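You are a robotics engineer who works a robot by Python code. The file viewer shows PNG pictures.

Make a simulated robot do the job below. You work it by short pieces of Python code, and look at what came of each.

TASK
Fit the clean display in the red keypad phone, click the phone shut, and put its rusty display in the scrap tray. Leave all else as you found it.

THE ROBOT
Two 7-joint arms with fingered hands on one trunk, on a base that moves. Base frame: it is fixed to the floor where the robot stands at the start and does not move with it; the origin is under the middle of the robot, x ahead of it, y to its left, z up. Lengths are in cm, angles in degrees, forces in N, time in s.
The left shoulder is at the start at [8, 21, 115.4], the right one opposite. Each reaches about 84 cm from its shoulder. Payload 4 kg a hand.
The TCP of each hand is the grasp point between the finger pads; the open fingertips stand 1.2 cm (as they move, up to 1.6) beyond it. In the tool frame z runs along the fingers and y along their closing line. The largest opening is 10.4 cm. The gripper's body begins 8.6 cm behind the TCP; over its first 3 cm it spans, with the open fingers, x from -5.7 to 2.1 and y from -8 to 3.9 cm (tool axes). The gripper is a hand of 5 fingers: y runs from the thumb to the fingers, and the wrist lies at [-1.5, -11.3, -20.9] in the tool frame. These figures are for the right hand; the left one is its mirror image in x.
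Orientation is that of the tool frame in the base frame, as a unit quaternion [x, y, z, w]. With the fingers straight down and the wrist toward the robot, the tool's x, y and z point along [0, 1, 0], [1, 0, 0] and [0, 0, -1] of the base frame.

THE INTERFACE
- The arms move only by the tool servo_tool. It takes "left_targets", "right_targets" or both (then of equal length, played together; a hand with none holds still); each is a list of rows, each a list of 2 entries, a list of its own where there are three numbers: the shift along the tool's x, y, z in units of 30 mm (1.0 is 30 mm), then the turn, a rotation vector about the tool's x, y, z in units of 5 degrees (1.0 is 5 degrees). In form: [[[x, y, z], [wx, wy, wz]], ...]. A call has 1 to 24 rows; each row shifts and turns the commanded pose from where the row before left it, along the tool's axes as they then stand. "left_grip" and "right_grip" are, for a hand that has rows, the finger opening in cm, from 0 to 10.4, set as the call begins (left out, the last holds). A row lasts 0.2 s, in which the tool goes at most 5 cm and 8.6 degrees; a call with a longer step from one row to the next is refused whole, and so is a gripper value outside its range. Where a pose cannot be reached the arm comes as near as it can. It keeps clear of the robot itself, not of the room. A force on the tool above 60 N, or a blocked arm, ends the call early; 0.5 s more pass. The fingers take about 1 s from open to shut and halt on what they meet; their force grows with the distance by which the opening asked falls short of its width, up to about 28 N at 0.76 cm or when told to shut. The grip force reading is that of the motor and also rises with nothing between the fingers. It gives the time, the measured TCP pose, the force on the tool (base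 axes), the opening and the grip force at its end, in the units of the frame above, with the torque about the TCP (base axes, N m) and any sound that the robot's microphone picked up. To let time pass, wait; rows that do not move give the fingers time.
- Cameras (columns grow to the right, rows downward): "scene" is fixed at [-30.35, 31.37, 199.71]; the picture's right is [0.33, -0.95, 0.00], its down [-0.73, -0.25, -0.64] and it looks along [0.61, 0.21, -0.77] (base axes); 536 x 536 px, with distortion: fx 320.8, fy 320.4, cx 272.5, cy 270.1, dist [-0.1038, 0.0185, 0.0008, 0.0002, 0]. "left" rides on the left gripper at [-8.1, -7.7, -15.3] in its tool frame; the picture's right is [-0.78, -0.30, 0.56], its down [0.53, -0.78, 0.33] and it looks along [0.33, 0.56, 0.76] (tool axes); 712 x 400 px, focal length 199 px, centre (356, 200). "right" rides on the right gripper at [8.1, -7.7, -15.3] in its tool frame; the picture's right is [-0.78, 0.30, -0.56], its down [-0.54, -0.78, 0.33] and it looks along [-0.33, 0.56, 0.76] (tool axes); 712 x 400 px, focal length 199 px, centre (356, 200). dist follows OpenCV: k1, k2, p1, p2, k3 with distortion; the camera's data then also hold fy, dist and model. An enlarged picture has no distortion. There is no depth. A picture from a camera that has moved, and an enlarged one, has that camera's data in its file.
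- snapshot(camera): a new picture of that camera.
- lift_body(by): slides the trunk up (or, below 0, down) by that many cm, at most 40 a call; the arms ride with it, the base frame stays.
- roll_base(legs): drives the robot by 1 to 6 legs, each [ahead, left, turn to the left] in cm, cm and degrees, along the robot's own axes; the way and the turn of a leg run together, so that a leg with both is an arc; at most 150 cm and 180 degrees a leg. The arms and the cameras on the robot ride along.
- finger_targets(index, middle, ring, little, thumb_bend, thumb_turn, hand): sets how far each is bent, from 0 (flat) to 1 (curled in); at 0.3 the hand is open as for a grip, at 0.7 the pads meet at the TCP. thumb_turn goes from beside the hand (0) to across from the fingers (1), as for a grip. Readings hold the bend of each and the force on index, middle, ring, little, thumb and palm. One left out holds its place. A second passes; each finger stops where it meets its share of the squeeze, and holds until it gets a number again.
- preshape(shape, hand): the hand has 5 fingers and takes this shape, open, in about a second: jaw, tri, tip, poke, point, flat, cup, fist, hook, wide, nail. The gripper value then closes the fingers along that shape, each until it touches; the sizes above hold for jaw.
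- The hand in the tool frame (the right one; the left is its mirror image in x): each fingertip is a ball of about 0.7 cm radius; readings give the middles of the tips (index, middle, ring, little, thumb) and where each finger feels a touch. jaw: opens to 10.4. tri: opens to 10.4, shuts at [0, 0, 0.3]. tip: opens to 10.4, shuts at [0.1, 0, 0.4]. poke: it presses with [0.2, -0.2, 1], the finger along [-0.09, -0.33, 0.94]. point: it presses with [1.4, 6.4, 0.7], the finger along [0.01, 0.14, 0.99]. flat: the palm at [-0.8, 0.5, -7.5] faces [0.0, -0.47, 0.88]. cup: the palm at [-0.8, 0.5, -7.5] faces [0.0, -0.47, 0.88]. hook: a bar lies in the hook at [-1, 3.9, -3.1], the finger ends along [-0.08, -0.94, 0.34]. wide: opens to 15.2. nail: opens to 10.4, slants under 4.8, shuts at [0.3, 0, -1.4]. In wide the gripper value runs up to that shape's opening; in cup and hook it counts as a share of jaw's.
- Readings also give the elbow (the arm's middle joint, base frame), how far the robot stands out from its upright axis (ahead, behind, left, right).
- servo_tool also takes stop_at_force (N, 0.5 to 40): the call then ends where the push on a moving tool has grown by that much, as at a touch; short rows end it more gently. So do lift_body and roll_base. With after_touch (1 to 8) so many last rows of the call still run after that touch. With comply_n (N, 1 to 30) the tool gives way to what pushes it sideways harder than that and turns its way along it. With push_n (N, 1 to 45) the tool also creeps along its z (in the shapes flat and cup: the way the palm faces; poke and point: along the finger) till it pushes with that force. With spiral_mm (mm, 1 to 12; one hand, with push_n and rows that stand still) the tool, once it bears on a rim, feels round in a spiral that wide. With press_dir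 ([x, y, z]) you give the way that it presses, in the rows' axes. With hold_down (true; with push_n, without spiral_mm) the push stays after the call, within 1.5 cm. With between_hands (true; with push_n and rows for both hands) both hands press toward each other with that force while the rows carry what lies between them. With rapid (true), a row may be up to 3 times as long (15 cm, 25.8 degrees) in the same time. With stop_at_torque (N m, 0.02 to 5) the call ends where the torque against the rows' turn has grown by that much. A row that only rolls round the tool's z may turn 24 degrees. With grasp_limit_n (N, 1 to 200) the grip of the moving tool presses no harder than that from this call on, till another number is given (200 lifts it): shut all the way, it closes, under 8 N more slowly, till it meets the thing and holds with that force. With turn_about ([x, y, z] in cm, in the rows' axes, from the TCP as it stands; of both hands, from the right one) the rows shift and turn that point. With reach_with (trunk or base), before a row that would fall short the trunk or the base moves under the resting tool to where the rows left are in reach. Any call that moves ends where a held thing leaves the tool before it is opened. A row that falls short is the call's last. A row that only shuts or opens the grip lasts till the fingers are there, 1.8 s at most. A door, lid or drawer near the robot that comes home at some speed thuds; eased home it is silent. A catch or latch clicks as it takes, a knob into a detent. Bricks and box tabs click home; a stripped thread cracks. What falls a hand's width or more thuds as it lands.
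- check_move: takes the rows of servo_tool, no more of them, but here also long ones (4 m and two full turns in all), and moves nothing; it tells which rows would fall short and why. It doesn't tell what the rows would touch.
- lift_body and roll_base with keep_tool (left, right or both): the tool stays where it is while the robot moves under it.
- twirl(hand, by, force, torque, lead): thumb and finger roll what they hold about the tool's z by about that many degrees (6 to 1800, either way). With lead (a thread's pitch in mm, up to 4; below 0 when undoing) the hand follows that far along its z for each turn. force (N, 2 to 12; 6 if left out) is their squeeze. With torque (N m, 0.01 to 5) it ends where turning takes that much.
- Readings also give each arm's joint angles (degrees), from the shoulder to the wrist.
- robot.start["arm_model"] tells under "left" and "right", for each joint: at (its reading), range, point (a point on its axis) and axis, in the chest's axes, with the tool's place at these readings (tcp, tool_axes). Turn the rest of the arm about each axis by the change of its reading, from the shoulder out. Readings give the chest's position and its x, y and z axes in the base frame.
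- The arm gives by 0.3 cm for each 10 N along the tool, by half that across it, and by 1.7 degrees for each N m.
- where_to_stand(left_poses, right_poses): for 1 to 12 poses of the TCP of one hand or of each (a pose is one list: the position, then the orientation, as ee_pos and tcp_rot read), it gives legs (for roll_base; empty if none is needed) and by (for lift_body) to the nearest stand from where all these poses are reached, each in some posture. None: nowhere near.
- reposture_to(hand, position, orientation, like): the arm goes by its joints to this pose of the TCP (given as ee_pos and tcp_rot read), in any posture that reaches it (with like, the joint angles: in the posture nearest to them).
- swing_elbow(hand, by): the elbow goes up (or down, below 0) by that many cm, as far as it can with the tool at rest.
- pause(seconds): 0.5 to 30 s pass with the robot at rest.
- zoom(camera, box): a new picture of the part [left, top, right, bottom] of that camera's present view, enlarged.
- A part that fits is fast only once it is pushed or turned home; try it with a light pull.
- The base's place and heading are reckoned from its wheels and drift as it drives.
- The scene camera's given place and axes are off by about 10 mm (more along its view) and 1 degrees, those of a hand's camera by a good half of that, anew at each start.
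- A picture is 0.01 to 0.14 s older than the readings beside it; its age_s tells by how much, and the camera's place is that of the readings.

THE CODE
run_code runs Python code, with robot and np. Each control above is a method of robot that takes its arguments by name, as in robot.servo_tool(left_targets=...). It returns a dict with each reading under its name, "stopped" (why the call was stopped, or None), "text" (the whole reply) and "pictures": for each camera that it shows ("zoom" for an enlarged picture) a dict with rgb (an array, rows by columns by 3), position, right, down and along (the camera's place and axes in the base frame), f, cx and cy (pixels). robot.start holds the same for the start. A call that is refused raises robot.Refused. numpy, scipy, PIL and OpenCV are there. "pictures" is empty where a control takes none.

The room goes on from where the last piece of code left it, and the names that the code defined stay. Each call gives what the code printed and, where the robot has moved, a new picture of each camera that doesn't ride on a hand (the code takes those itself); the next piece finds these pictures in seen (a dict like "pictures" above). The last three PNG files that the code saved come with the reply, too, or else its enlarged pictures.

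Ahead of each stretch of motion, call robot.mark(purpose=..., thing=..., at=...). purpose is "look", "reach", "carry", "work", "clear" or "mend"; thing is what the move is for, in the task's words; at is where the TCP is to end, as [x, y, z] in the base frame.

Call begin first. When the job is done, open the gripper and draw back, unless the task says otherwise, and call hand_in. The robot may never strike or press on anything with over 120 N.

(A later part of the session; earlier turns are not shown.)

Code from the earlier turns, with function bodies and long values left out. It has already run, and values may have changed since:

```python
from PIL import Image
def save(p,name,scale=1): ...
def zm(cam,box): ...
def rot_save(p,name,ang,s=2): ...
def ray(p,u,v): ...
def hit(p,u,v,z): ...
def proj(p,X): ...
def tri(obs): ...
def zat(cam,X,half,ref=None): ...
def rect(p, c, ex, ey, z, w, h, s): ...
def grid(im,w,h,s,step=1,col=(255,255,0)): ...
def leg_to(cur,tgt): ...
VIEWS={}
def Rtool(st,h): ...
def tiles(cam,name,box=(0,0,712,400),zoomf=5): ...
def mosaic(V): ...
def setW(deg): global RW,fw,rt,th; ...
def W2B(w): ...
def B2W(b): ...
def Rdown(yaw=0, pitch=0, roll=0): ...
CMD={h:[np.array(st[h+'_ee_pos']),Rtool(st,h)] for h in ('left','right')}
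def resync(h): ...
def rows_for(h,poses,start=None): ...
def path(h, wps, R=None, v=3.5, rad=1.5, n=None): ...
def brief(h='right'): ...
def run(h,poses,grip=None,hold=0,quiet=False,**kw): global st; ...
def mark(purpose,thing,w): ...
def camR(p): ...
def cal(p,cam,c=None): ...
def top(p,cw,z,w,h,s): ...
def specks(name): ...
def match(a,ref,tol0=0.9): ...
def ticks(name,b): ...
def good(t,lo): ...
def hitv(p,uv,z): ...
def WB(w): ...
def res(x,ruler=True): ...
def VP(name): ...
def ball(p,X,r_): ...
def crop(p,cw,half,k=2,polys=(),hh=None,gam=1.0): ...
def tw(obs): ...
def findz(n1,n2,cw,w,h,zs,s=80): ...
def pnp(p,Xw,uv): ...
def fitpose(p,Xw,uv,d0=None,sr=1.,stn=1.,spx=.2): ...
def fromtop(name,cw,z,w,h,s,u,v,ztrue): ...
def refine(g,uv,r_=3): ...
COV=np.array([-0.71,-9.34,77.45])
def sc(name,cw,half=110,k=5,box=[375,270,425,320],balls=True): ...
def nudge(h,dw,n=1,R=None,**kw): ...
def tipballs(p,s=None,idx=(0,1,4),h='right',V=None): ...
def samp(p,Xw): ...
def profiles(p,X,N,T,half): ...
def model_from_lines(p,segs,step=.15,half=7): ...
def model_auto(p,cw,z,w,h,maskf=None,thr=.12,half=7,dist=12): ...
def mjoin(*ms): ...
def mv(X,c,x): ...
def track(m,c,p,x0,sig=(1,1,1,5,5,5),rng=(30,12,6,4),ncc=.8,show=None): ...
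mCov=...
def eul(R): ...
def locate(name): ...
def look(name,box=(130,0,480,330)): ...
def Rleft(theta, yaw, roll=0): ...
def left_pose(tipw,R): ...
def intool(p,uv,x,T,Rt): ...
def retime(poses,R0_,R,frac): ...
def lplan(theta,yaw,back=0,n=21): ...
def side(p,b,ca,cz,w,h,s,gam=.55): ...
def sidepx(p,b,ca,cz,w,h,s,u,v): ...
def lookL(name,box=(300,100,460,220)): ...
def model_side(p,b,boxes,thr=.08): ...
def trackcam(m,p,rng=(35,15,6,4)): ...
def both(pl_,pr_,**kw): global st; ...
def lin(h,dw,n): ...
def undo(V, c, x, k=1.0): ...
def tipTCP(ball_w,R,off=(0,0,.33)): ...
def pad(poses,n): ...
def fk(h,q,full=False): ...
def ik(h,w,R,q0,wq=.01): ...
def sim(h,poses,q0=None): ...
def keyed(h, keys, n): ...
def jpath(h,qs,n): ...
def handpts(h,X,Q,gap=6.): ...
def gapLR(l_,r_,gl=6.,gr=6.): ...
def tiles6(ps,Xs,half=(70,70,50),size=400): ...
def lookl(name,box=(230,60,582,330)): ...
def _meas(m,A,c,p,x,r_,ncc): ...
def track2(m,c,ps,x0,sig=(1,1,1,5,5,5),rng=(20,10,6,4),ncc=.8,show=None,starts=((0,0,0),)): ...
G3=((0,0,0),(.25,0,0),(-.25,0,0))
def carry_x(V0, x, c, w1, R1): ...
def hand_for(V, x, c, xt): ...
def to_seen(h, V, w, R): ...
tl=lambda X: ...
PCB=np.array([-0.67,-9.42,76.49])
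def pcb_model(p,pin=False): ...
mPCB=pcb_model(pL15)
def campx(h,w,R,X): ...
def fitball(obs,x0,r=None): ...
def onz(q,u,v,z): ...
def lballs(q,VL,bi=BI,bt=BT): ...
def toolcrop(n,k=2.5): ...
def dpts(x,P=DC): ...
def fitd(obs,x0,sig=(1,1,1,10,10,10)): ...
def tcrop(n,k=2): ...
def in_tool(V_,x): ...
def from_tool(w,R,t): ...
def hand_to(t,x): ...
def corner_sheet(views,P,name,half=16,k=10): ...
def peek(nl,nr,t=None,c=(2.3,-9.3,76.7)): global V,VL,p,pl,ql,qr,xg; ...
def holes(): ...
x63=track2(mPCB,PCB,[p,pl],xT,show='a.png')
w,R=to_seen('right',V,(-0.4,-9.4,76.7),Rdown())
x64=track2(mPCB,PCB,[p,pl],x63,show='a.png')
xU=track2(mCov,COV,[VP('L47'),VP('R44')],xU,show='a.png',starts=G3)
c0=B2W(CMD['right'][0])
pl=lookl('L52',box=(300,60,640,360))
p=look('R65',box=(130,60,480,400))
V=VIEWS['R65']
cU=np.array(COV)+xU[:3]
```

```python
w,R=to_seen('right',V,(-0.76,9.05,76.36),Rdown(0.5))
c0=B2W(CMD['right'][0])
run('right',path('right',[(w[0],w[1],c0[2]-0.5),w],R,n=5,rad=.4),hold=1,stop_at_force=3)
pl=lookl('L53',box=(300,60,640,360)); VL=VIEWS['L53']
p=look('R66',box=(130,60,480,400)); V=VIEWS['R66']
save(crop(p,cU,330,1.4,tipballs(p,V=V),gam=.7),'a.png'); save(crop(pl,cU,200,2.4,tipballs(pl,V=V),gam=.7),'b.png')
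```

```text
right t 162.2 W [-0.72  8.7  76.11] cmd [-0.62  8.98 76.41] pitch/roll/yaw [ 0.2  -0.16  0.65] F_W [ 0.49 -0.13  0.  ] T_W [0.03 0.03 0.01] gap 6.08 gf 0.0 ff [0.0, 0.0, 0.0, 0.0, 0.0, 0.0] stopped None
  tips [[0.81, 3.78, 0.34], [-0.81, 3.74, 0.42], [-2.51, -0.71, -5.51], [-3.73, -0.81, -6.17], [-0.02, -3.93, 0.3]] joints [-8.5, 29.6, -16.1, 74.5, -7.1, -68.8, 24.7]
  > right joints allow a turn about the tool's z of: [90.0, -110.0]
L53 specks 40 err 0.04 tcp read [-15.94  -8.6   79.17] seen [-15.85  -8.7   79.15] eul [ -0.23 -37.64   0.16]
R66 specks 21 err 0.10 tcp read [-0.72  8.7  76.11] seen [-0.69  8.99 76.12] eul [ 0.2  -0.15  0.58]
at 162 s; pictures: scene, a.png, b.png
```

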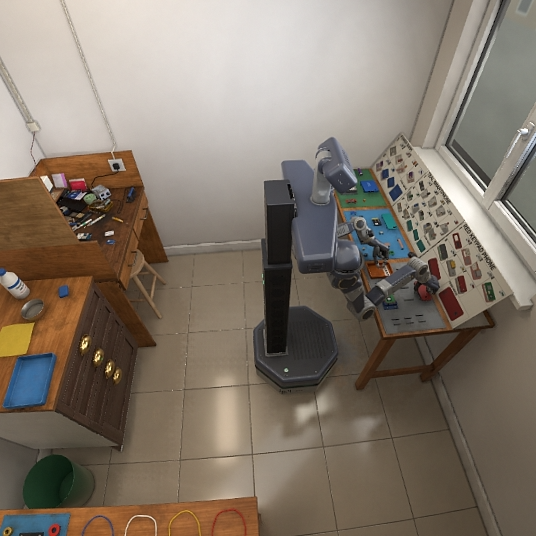

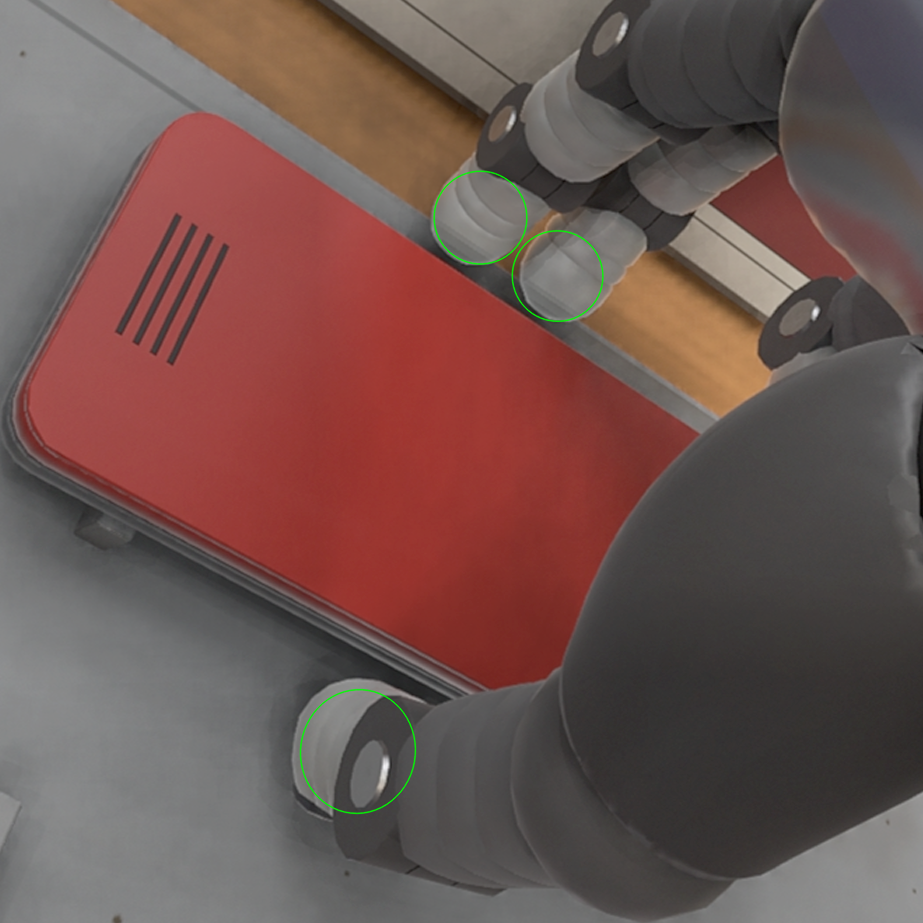

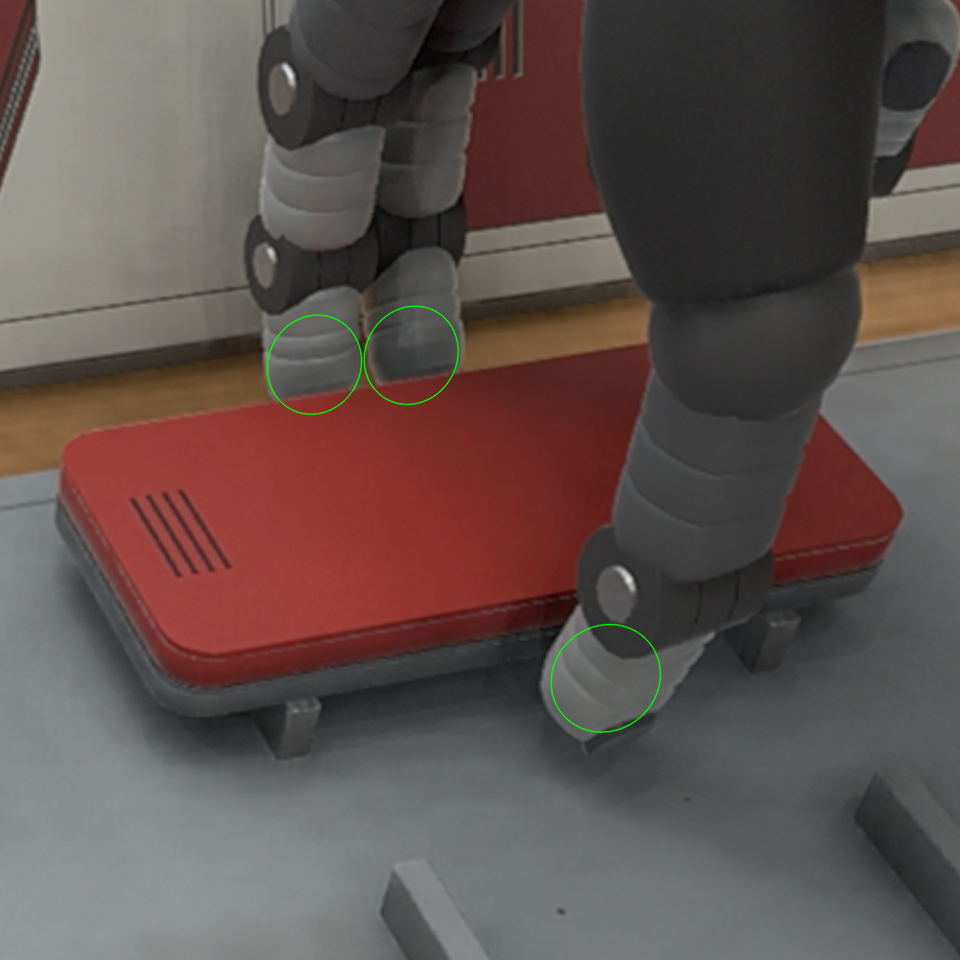

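```python
mark('work','back cover with frame',(-0.7,9.03,76.27))
nudge('right',(0,0.04,0.13),1,grip=0,hold=4,grasp_limit_n=14)
pl=lookl('L54',box=(300,60,640,360)); VL=VIEWS['L54']
p=look('R67',box=(130,60,480,400)); V=VIEWS['R67']
x67=track2(mCov,COV,[p,pl],xU,show='a.png',starts=G3)
```

```text
right t 163.7 W [-0.77  8.94 76.31] cmd [-0.62  9.02 76.54] pitch/roll/yaw [ 0.2  -0.16  0.65] F_W [-0.86  0.97  0.7 ] T_W [ 0.01 -0.   -0.04] gap 4.38 gf 13.8 ff [7.1, 6.4, 0.0, 0.0, 13.3, 0.0] stopped None
  tips [[0.81, 2.89, 0.41], [-0.84, 2.92, 0.41], [-2.6, -0.69, -5.99], [-3.57, -0.8, -6.65], [-0.05, -3.04, 0.37]] joints [-8.5, 29.9, -16.0, 74.5, -7.1, -69.1, 24.7]
  > right_mean force: [-0.1, 0.19, 0.12]
  > right_touch: [[0.76, 2.29, 0.45], [-0.87, 2.4, 0.44], -, -, [0.03, -2.56, 0.3]]
  > right joints allow a turn about the tool's z of: [90.0, -110.0]
L54 specks 40 err 0.04 tcp read [-15.94  -8.6   79.17] seen [-15.85  -8.69  79.14] eul [ -0.24 -37.64   0.17]
R67 specks 23 err 0.10 tcp read [-0.77  8.94 76.31] seen [-0.7   9.09 76.35] eul [ 0.22 -0.14  0.57]
  track2: used [202, 133] of 334 med 0.08px shift [-0.06 18.37 -1.18] rot [0.09 0.19 0.78] sd [0.   0.01 0.01 0.08 0.12 0.07]
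at 164 s; pictures: scene, a.png
```

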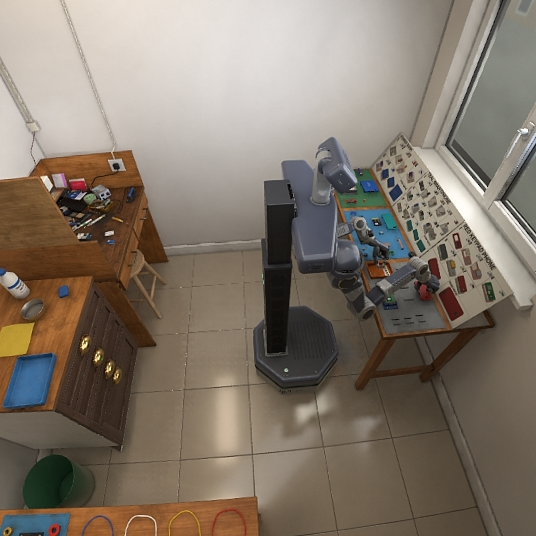

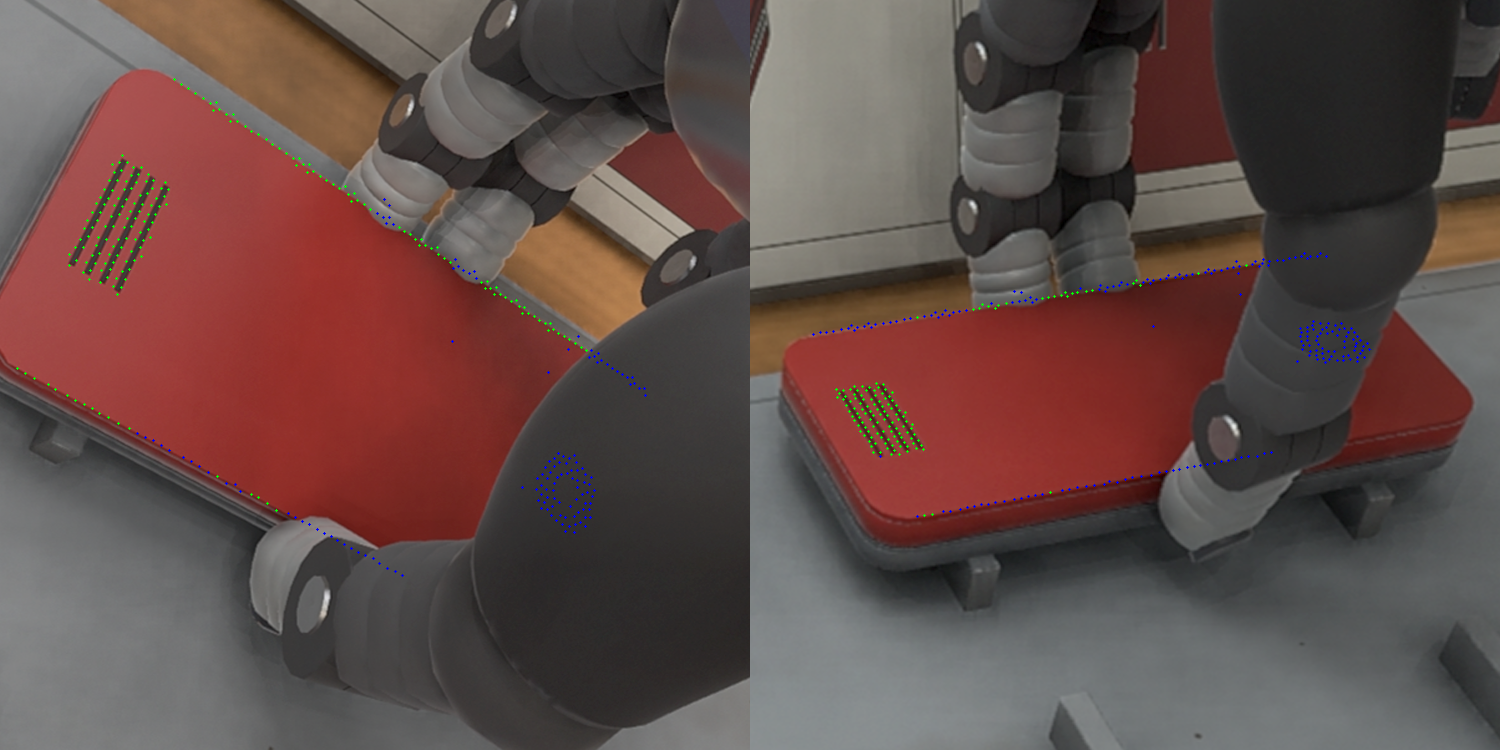

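```python
V67=V
xTU=np.array([0.04,-0.048,0,0,0,-0.1])
wT,RT=hand_for(V67,x67,COV,xTU); print(wT,eul(RT))
mark('carry','back cover with frame',wT)
c0=B2W(CMD['right'][0])
run('right',path('right',[c0+[0,0,1.8],c0+[0,-1.5,2.8]],n=5,rad=1))
pl=lookl('L55',box=(300,60,640,360)); VL=VIEWS['L55']
p=look('R68',box=(130,60,480,400)); V=VIEWS['R68']
xg=carry_x(V67,x67,COV,V['tcp'],V['R']); print(xg)
x68=track2(mCov,COV,[p,pl],xg,show='a.png',starts=G3)
```

```text
[-0.6  -9.34 77.53] [ 0.13 -0.32 -0.31]
right t 165.2 W [-0.61  7.43 79.19] cmd [-0.62  7.52 79.34] pitch/roll/yaw [ 0.17 -0.28  0.65] F_W [-0.06  0.8  -0.6 ] T_W [-0.01 -0.03 -0.03] gap 4.34 gf 14.6 ff [7.0, 6.5, 0.1, 0.0, 13.5, 0.0] stopped None
  tips [[0.81, 2.89, 0.41], [-0.84, 2.92, 0.41], [-2.46, -0.39, -6.6], [-3.69, -0.55, -7.05], [-0.05, -3.04, 0.37]] joints [-8.5, 29.2, -15.9, 81.4, -7.0, -75.3, 23.8]
  > right_touch: [[0.77, 2.36, 0.36], [-0.93, 2.41, 0.41], -, -, [-0.01, -2.56, 0.37]]
  > right joints allow a turn about the tool's z of: [110.0, -130.0]
L55 specks 41 err 0.05 tcp read [-15.94  -8.6   79.17] seen [-15.85  -8.7   79.15] eul [ -0.24 -37.65   0.17]
R68 specks 30 err 0.05 tcp read [-0.61  7.43 79.19] seen [-0.57  7.58 79.25] eul [ 0.24 -0.16  0.57]
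[ 0.08 16.86  1.72  0.12  0.16  0.78]
  track2: used [168, 159] of 334 med 0.08px shift [ 0.07 16.84  1.72] rot [ 0.1  -0.77  0.88] sd [0.   0.   0.01 0.07 0.07 0.07]
at 165 s; pictures: scene, a.png
```

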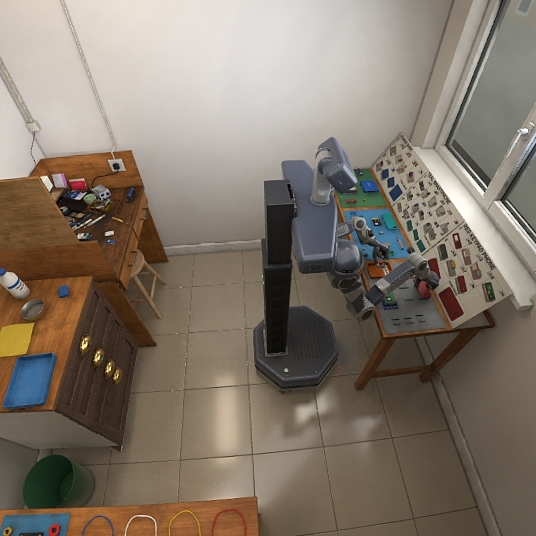

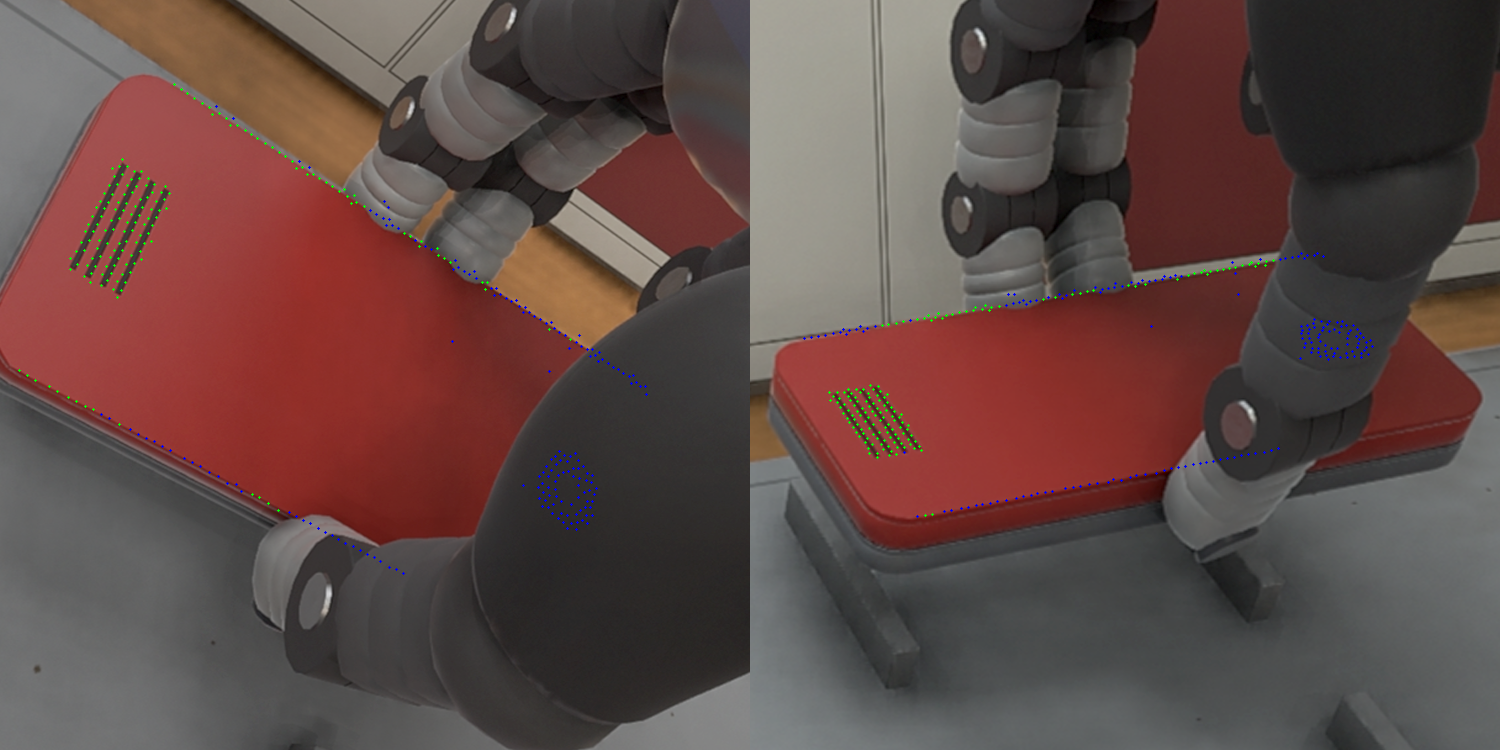

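```python
V68=V
wT,RT=hand_for(V68,x68,COV,xTU+[0,0,0.85,0,0,0]); print(wT,eul(RT))
w,R=to_seen('right',V68,wT,RT)
run('right',path('right',[(w[0],w[1]+1.5,79.7),w],R,n=10,rad=1.5),hold=1)
pl=lookl('L56',box=(300,60,640,360)); VL=VIEWS['L56']
p=look('R69',box=(130,0,480,400)); V=VIEWS['R69']
xg=carry_x(V68,x68,COV,V['tcp'],V['R']); print(xg)
x69=track2(mCov,COV,[p,pl],xg,show='a.png',starts=G3)
zt=COV[2]+x69[2]
Image.fromarray(np.vstack([grid(top(pl,(-0.7,-9.35),zt,13,6.2,120),13,6.2,120),grid(top(p,(-0.7,-9.35),zt,13,6.2,120),13,6.2,120)])).save('b.png')
save(crop(pl,(-0.7,-9.8,77),300,2.4,hh=200,gam=.65),'c.png')
```

```text
[-0.6  -9.31 78.38] [ 0.14  0.61 -0.41]
right t 167.6 W [-0.98 -9.64 78.39] cmd [-0.65 -9.37 78.47] pitch/roll/yaw [ 0.04  0.7  -0.52] F_W [ 0.3   1.08 -0.8 ] T_W [ 0.02  0.   -0.02] gap 4.33 gf 14.1 ff [7.1, 6.6, 0.0, 0.1, 13.5, 0.0] stopped None
  tips [[0.81, 2.89, 0.41], [-0.84, 2.92, 0.41], [-2.46, -0.39, -6.6], [-3.69, -0.55, -7.05], [-0.05, -3.04, 0.37]] joints [-12.7, 0.3, -20.6, 113.4, -19.2, -81.7, 31.1]
  > right_touch: [[0.81, 2.31, 0.43], [-0.93, 2.42, 0.39], -, -, [-0.03, -2.63, 0.25]]
  > right joints allow a turn about the tool's z of: [50.0, -240.0]
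L56 specks 30 err 0.04 tcp read [-15.93  -8.61  79.17] seen [-15.84  -8.71  79.15] eul [ -0.23 -37.64   0.17]
R69 specks 26 err 0.03 tcp read [-0.98 -9.64 78.39] seen [-0.82 -9.65 78.44] eul [ 0.08  0.59 -0.52]
[-0.18 -0.38  0.91 -0.06 -0.02 -0.21]
  track2: used [202, 265] of 334 med 0.09px shift [-0.18 -0.38  0.91] rot [-0.16 -0.25 -0.23] sd [0.   0.   0.   0.06 0.03 0.02]
at 168 s; pictures: scene, a.png, b.png, c.png
```

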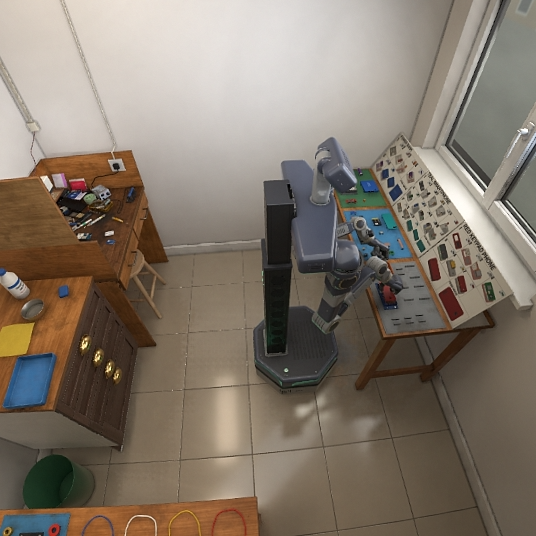

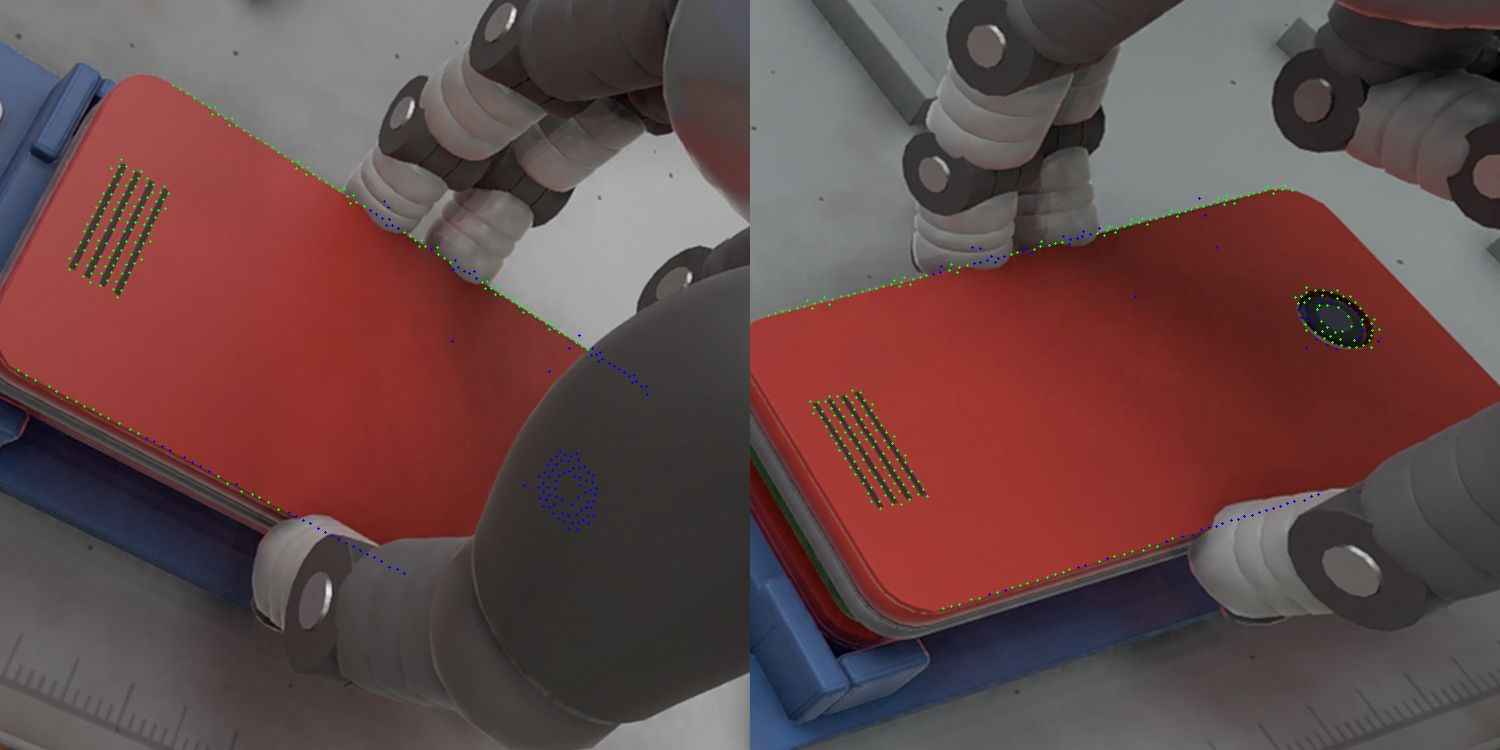

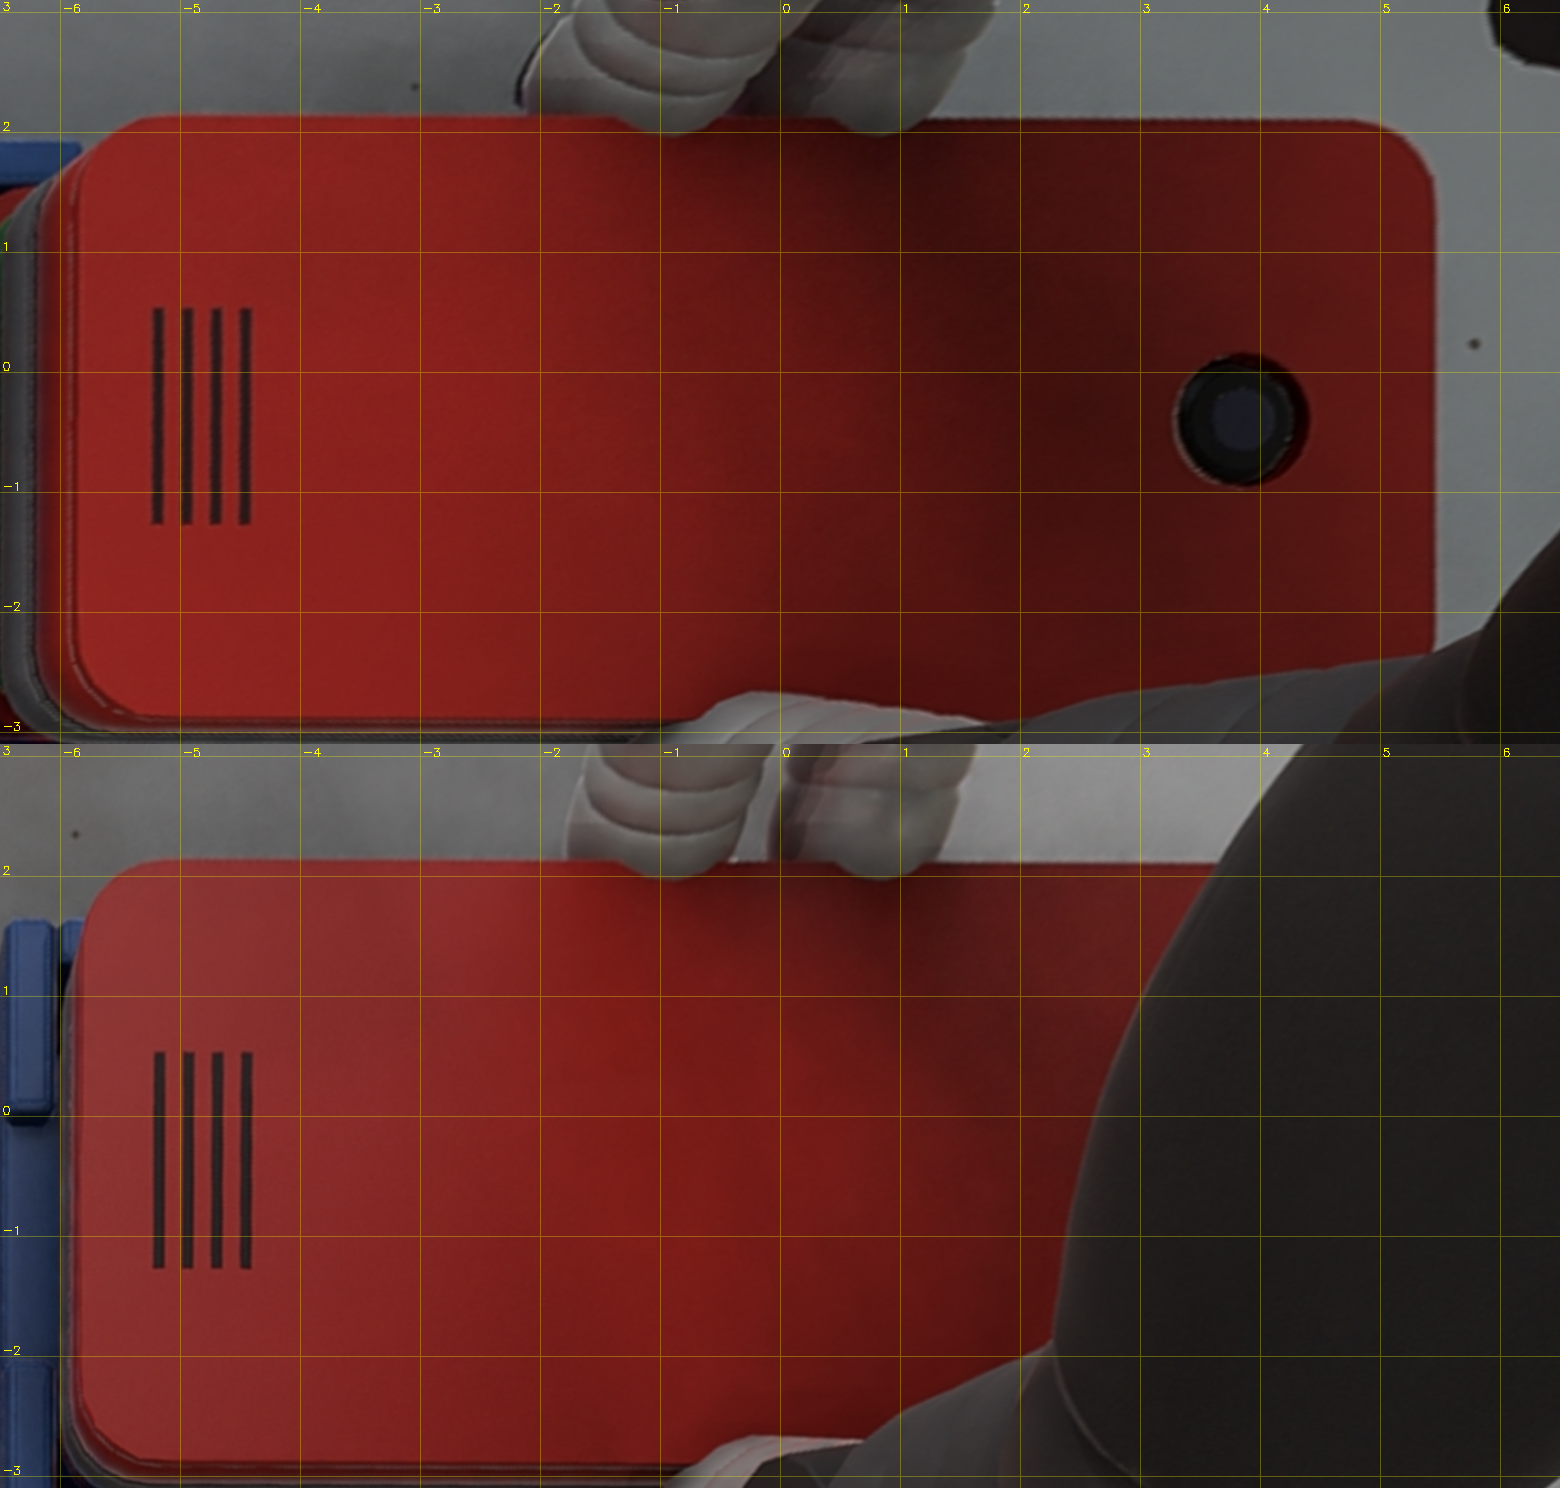

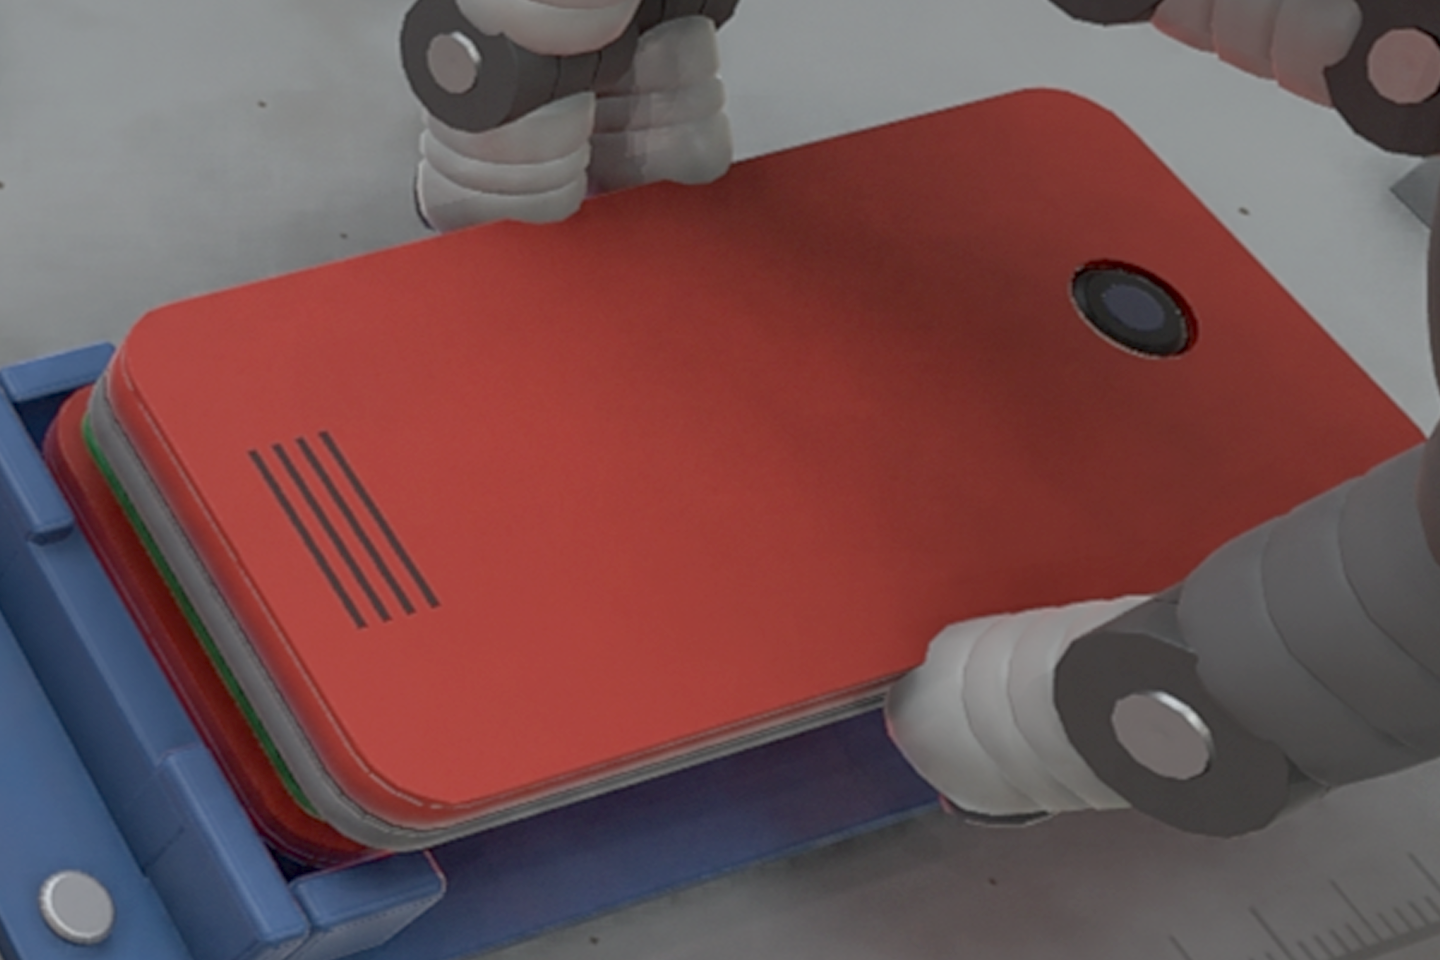

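```python
V69=V
wT,RT=hand_for(V69,x69,COV,xTU+[0,0,0.55,0,0,0]); w,R=to_seen('right',V69,wT,RT)
run('right',path('right',[w],R,n=3),hold=1,stop_at_force=3)
pl=lookl('L57',box=(300,60,640,360)); VL=VIEWS['L57']
p=look('R70',box=(130,0,480,400)); V=VIEWS['R70']
xg=carry_x(V69,x69,COV,V['tcp'],V['R']); print(xg)
x70=track2(mCov,COV,[p,pl],xg)
save(crop(pl,(-0.7,-9.8,77),300,2.4,hh=200,gam=.65),'c.png')
```

```text
right t 168.6 W [-0.68 -9.25 78.14] cmd [-0.43 -9.04 78.11] pitch/roll/yaw [ 0.    1.06 -0.41] F_W [ 0.28 -0.8  -0.6 ] T_W [0.   0.03 0.  ] gap 4.33 gf 14.1 ff [7.2, 6.3, 0.0, 0.0, 13.6, 0.0] stopped None
  tips [[0.81, 2.89, 0.41], [-0.84, 2.92, 0.41], [-2.46, -0.39, -6.6], [-3.69, -0.55, -7.05], [-0.05, -3.04, 0.37]] joints [-12.0, 0.4, -19.8, 112.8, -18.1, -80.6, 30.2]
  > right_touch: [[0.83, 2.44, 0.4], [-0.93, 2.36, 0.42], -, -, [-0.05, -2.57, 0.25]]
  > right joints allow a turn about the tool's z of: [60.0, -240.0]
L57 specks 31 err 0.04 tcp read [-15.93  -8.6   79.17] seen [-15.84  -8.7   79.15] eul [ -0.23 -37.63   0.17]
R70 specks 27 err 0.03 tcp read [-0.68 -9.25 78.14] seen [-0.55 -9.15 78.17] eul [ 0.05  1.06 -0.49]
[ 0.09  0.12  0.65 -0.19  0.22 -0.2 ]
  track2: used [203, 275] of 334 med 0.09px shift [0.07 0.11 0.64] rot [-0.14  0.19 -0.53] sd [0.   0.   0.   0.06 0.03 0.02]
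at 169 s; pictures: scene, c.png
```

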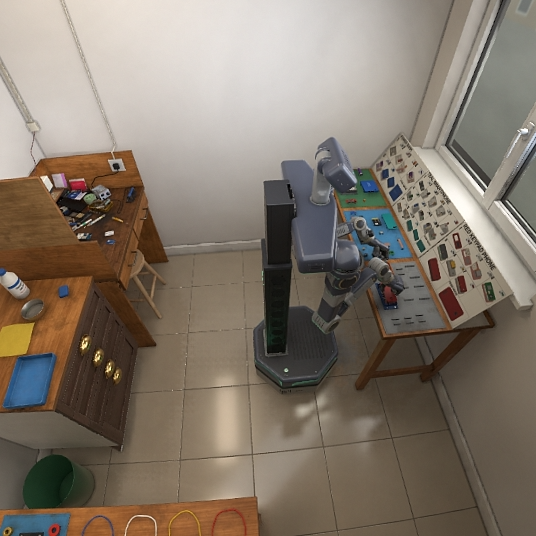

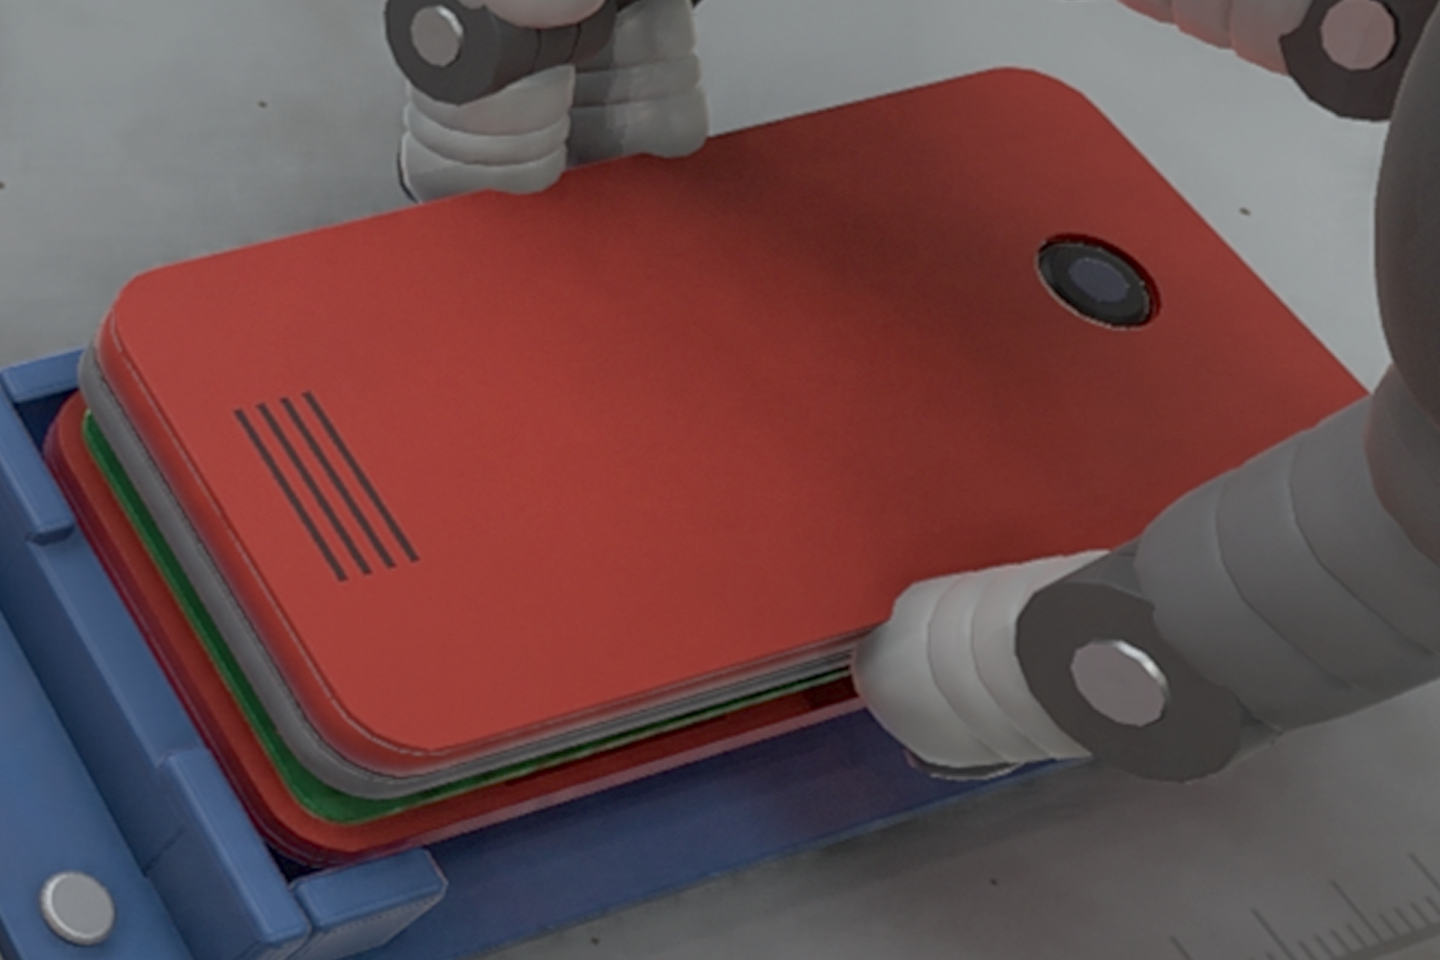

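```python
V70=V
wT,RT=hand_for(V70,x70,COV,xTU+[0,0,0.42,0,0,0]); w,R=to_seen('right',V70,wT,RT)
run('right',path('right',[w],R,n=3),hold=1,stop_at_force=3)
pl=lookl('L58',box=(300,60,640,360)); VL=VIEWS['L58']
p=look('R71',box=(130,0,480,400)); V=VIEWS['R71']
xg=carry_x(V70,x70,COV,V['tcp'],V['R']); print(xg)
x71=track2(mCov,COV,[p,pl],xg)
save(crop(pl,(-0.7,-9.8,77),300,2.4,hh=200,gam=.65),'c.png')
```

```text
right t 169.6 W [-0.47 -9.19 77.89] cmd [-0.46 -9.2  77.89] pitch/roll/yaw [ 0.45  0.95 -0.04] F_W [-0.18  0.09 -0.1 ] T_W [ 0.03 -0.01 -0.01] gap 4.33 gf 14.3 ff [7.2, 6.4, 0.0, 0.0, 13.5, 0.0] stopped None
  tips [[0.81, 2.89, 0.41], [-0.84, 2.92, 0.41], [-2.46, -0.39, -6.6], [-3.69, -0.55, -7.05], [-0.05, -3.04, 0.37]] joints [-11.9, -0.3, -19.8, 112.8, -18.2, -79.5, 29.8]
  > right_touch: [[0.88, 2.42, 0.37], [-0.93, 2.36, 0.47], -, -, [-0.01, -2.66, 0.28]]
  > right joints allow a turn about the tool's z of: [60.0, -240.0]
L58 specks 31 err 0.04 tcp read [-15.94  -8.6   79.17] seen [-15.84  -8.7   79.15] eul [ -0.24 -37.64   0.17]
R71 specks 26 err 0.03 tcp read [-0.47 -9.19 77.89] seen [-0.54 -9.19 77.99] eul [ 0.47  1.   -0.01]
[ 0.08  0.07  0.46  0.28  0.13 -0.06]
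  track2: used [206, 267] of 334 med 0.10px shift [0.08 0.07 0.47] rot [ 0.21  0.17 -0.04] sd [0.   0.   0.   0.06 0.03 0.02]
at 170 s; pictures: scene, c.png
```

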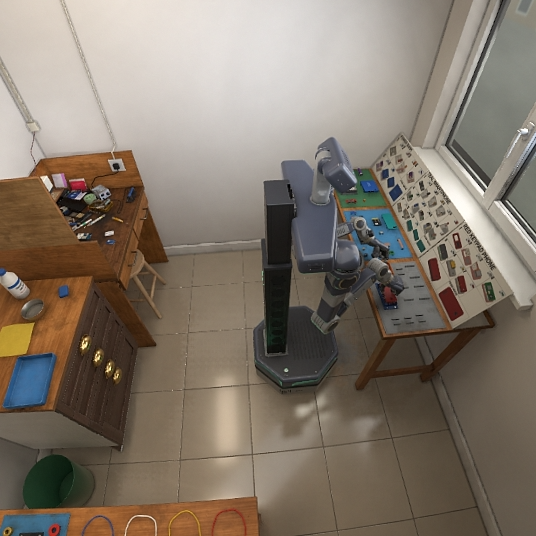

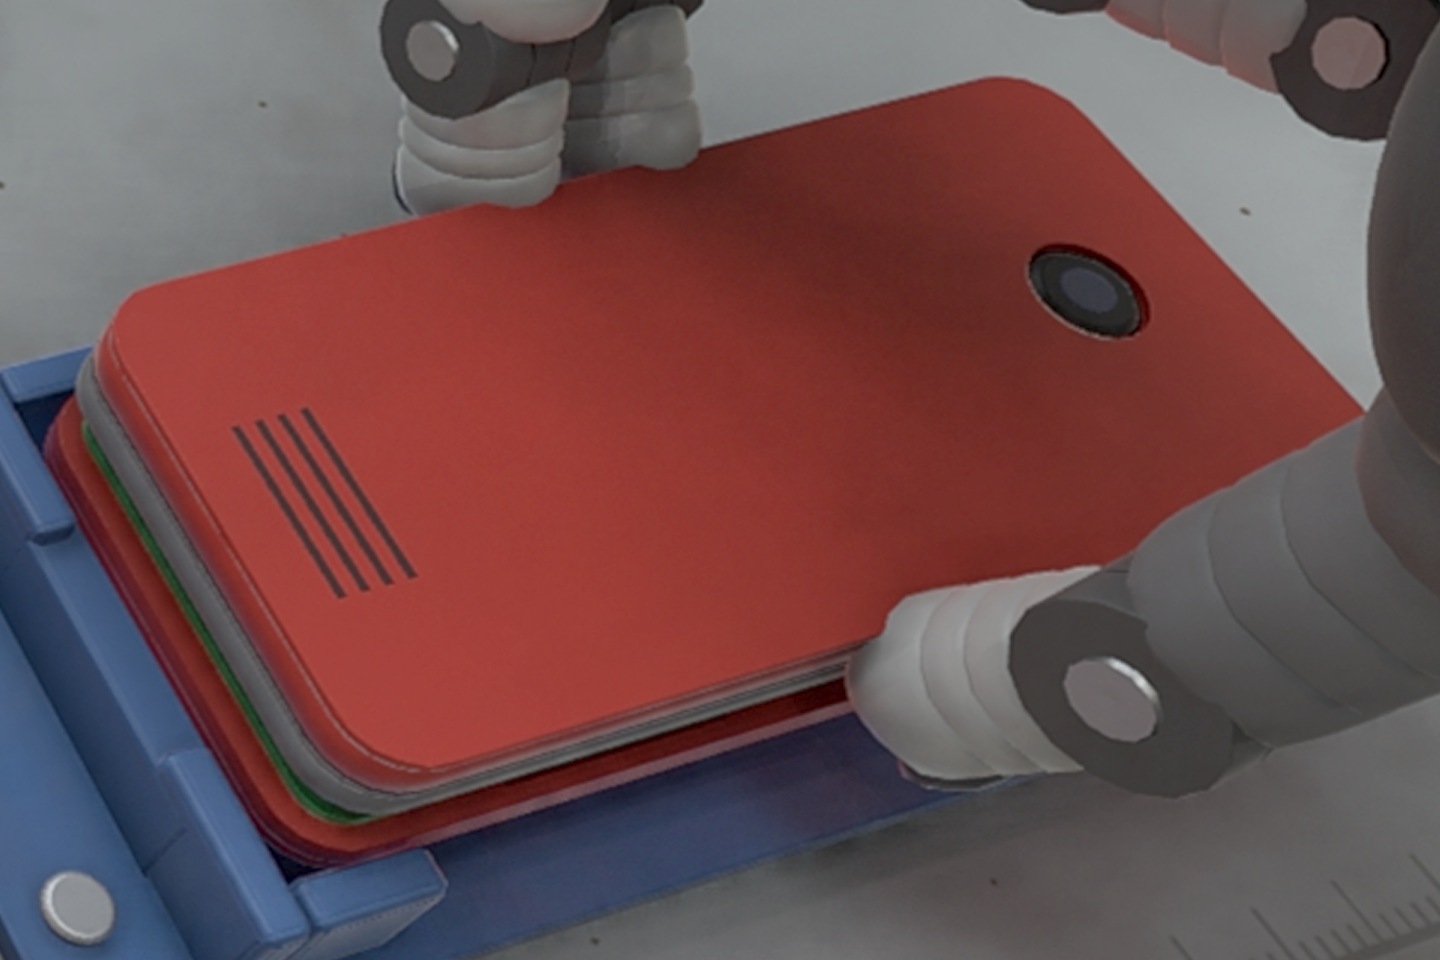

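```python
V71=V
c=CMD['right']
run('right',[(c[0]+RW@np.array(d),c[1]) for d in ((-0.04,-0.13,-0.05),(-0.04,-0.13,-0.15),(-0.04,-0.13,-0.27),(-0.04,-0.13,-0.4))],hold=1,stop_at_force=3)
pl=lookl('L59',box=(300,60,640,360)); VL=VIEWS['L59']
p=look('R72',box=(130,0,480,400)); V=VIEWS['R72']
xg=carry_x(V71,x71,COV,V['tcp'],V['R']); print(xg)
x72=track2(mCov,COV,[p,pl],xg)
save(crop(pl,(-0.7,-9.8,77),300,2.4,hh=200,gam=.65),'c.png')
```

```text
right t 170.8 W [-0.59 -9.43 77.55] cmd [-0.5  -9.33 77.49] pitch/roll/yaw [0.56 0.93 0.07] F_W [-1.05  1.73  2.  ] T_W [ 0.   -0.01  0.01] gap 4.33 gf 13.4 ff [7.4, 6.7, 0.1, 0.0, 13.1, 0.0] stopped None
  tips [[0.81, 2.89, 0.41], [-0.84, 2.92, 0.41], [-2.46, -0.39, -6.6], [-3.69, -0.55, -7.05], [0.12, -3.13, 0.37]] joints [-11.9, -1.1, -19.8, 112.6, -18.6, -78.4, 30.1]
  > right_touch: [[0.81, 2.4, 0.34], [-0.86, 2.41, 0.42], -, -, [0.06, -2.62, 0.24]]
  > right joints allow a turn about the tool's z of: [60.0, -240.0]
L59 specks 35 err 0.05 tcp read [-15.94  -8.61  79.18] seen [-15.85  -8.71  79.16] eul [ -0.22 -37.64   0.16]
R72 specks 25 err 0.04 tcp read [-0.59 -9.43 77.55] seen [-0.58 -9.37 77.59] eul [0.55 1.05 0.02]
[ 0.04 -0.11  0.07  0.3   0.22 -0.01]
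  track2: used [210, 267] of 334 med 0.10px shift [ 0.02 -0.1   0.1 ] rot [ 0.14  0.02 -0.12] sd [0.   0.   0.   0.06 0.03 0.02]
at 171 s; pictures: scene, c.png
```

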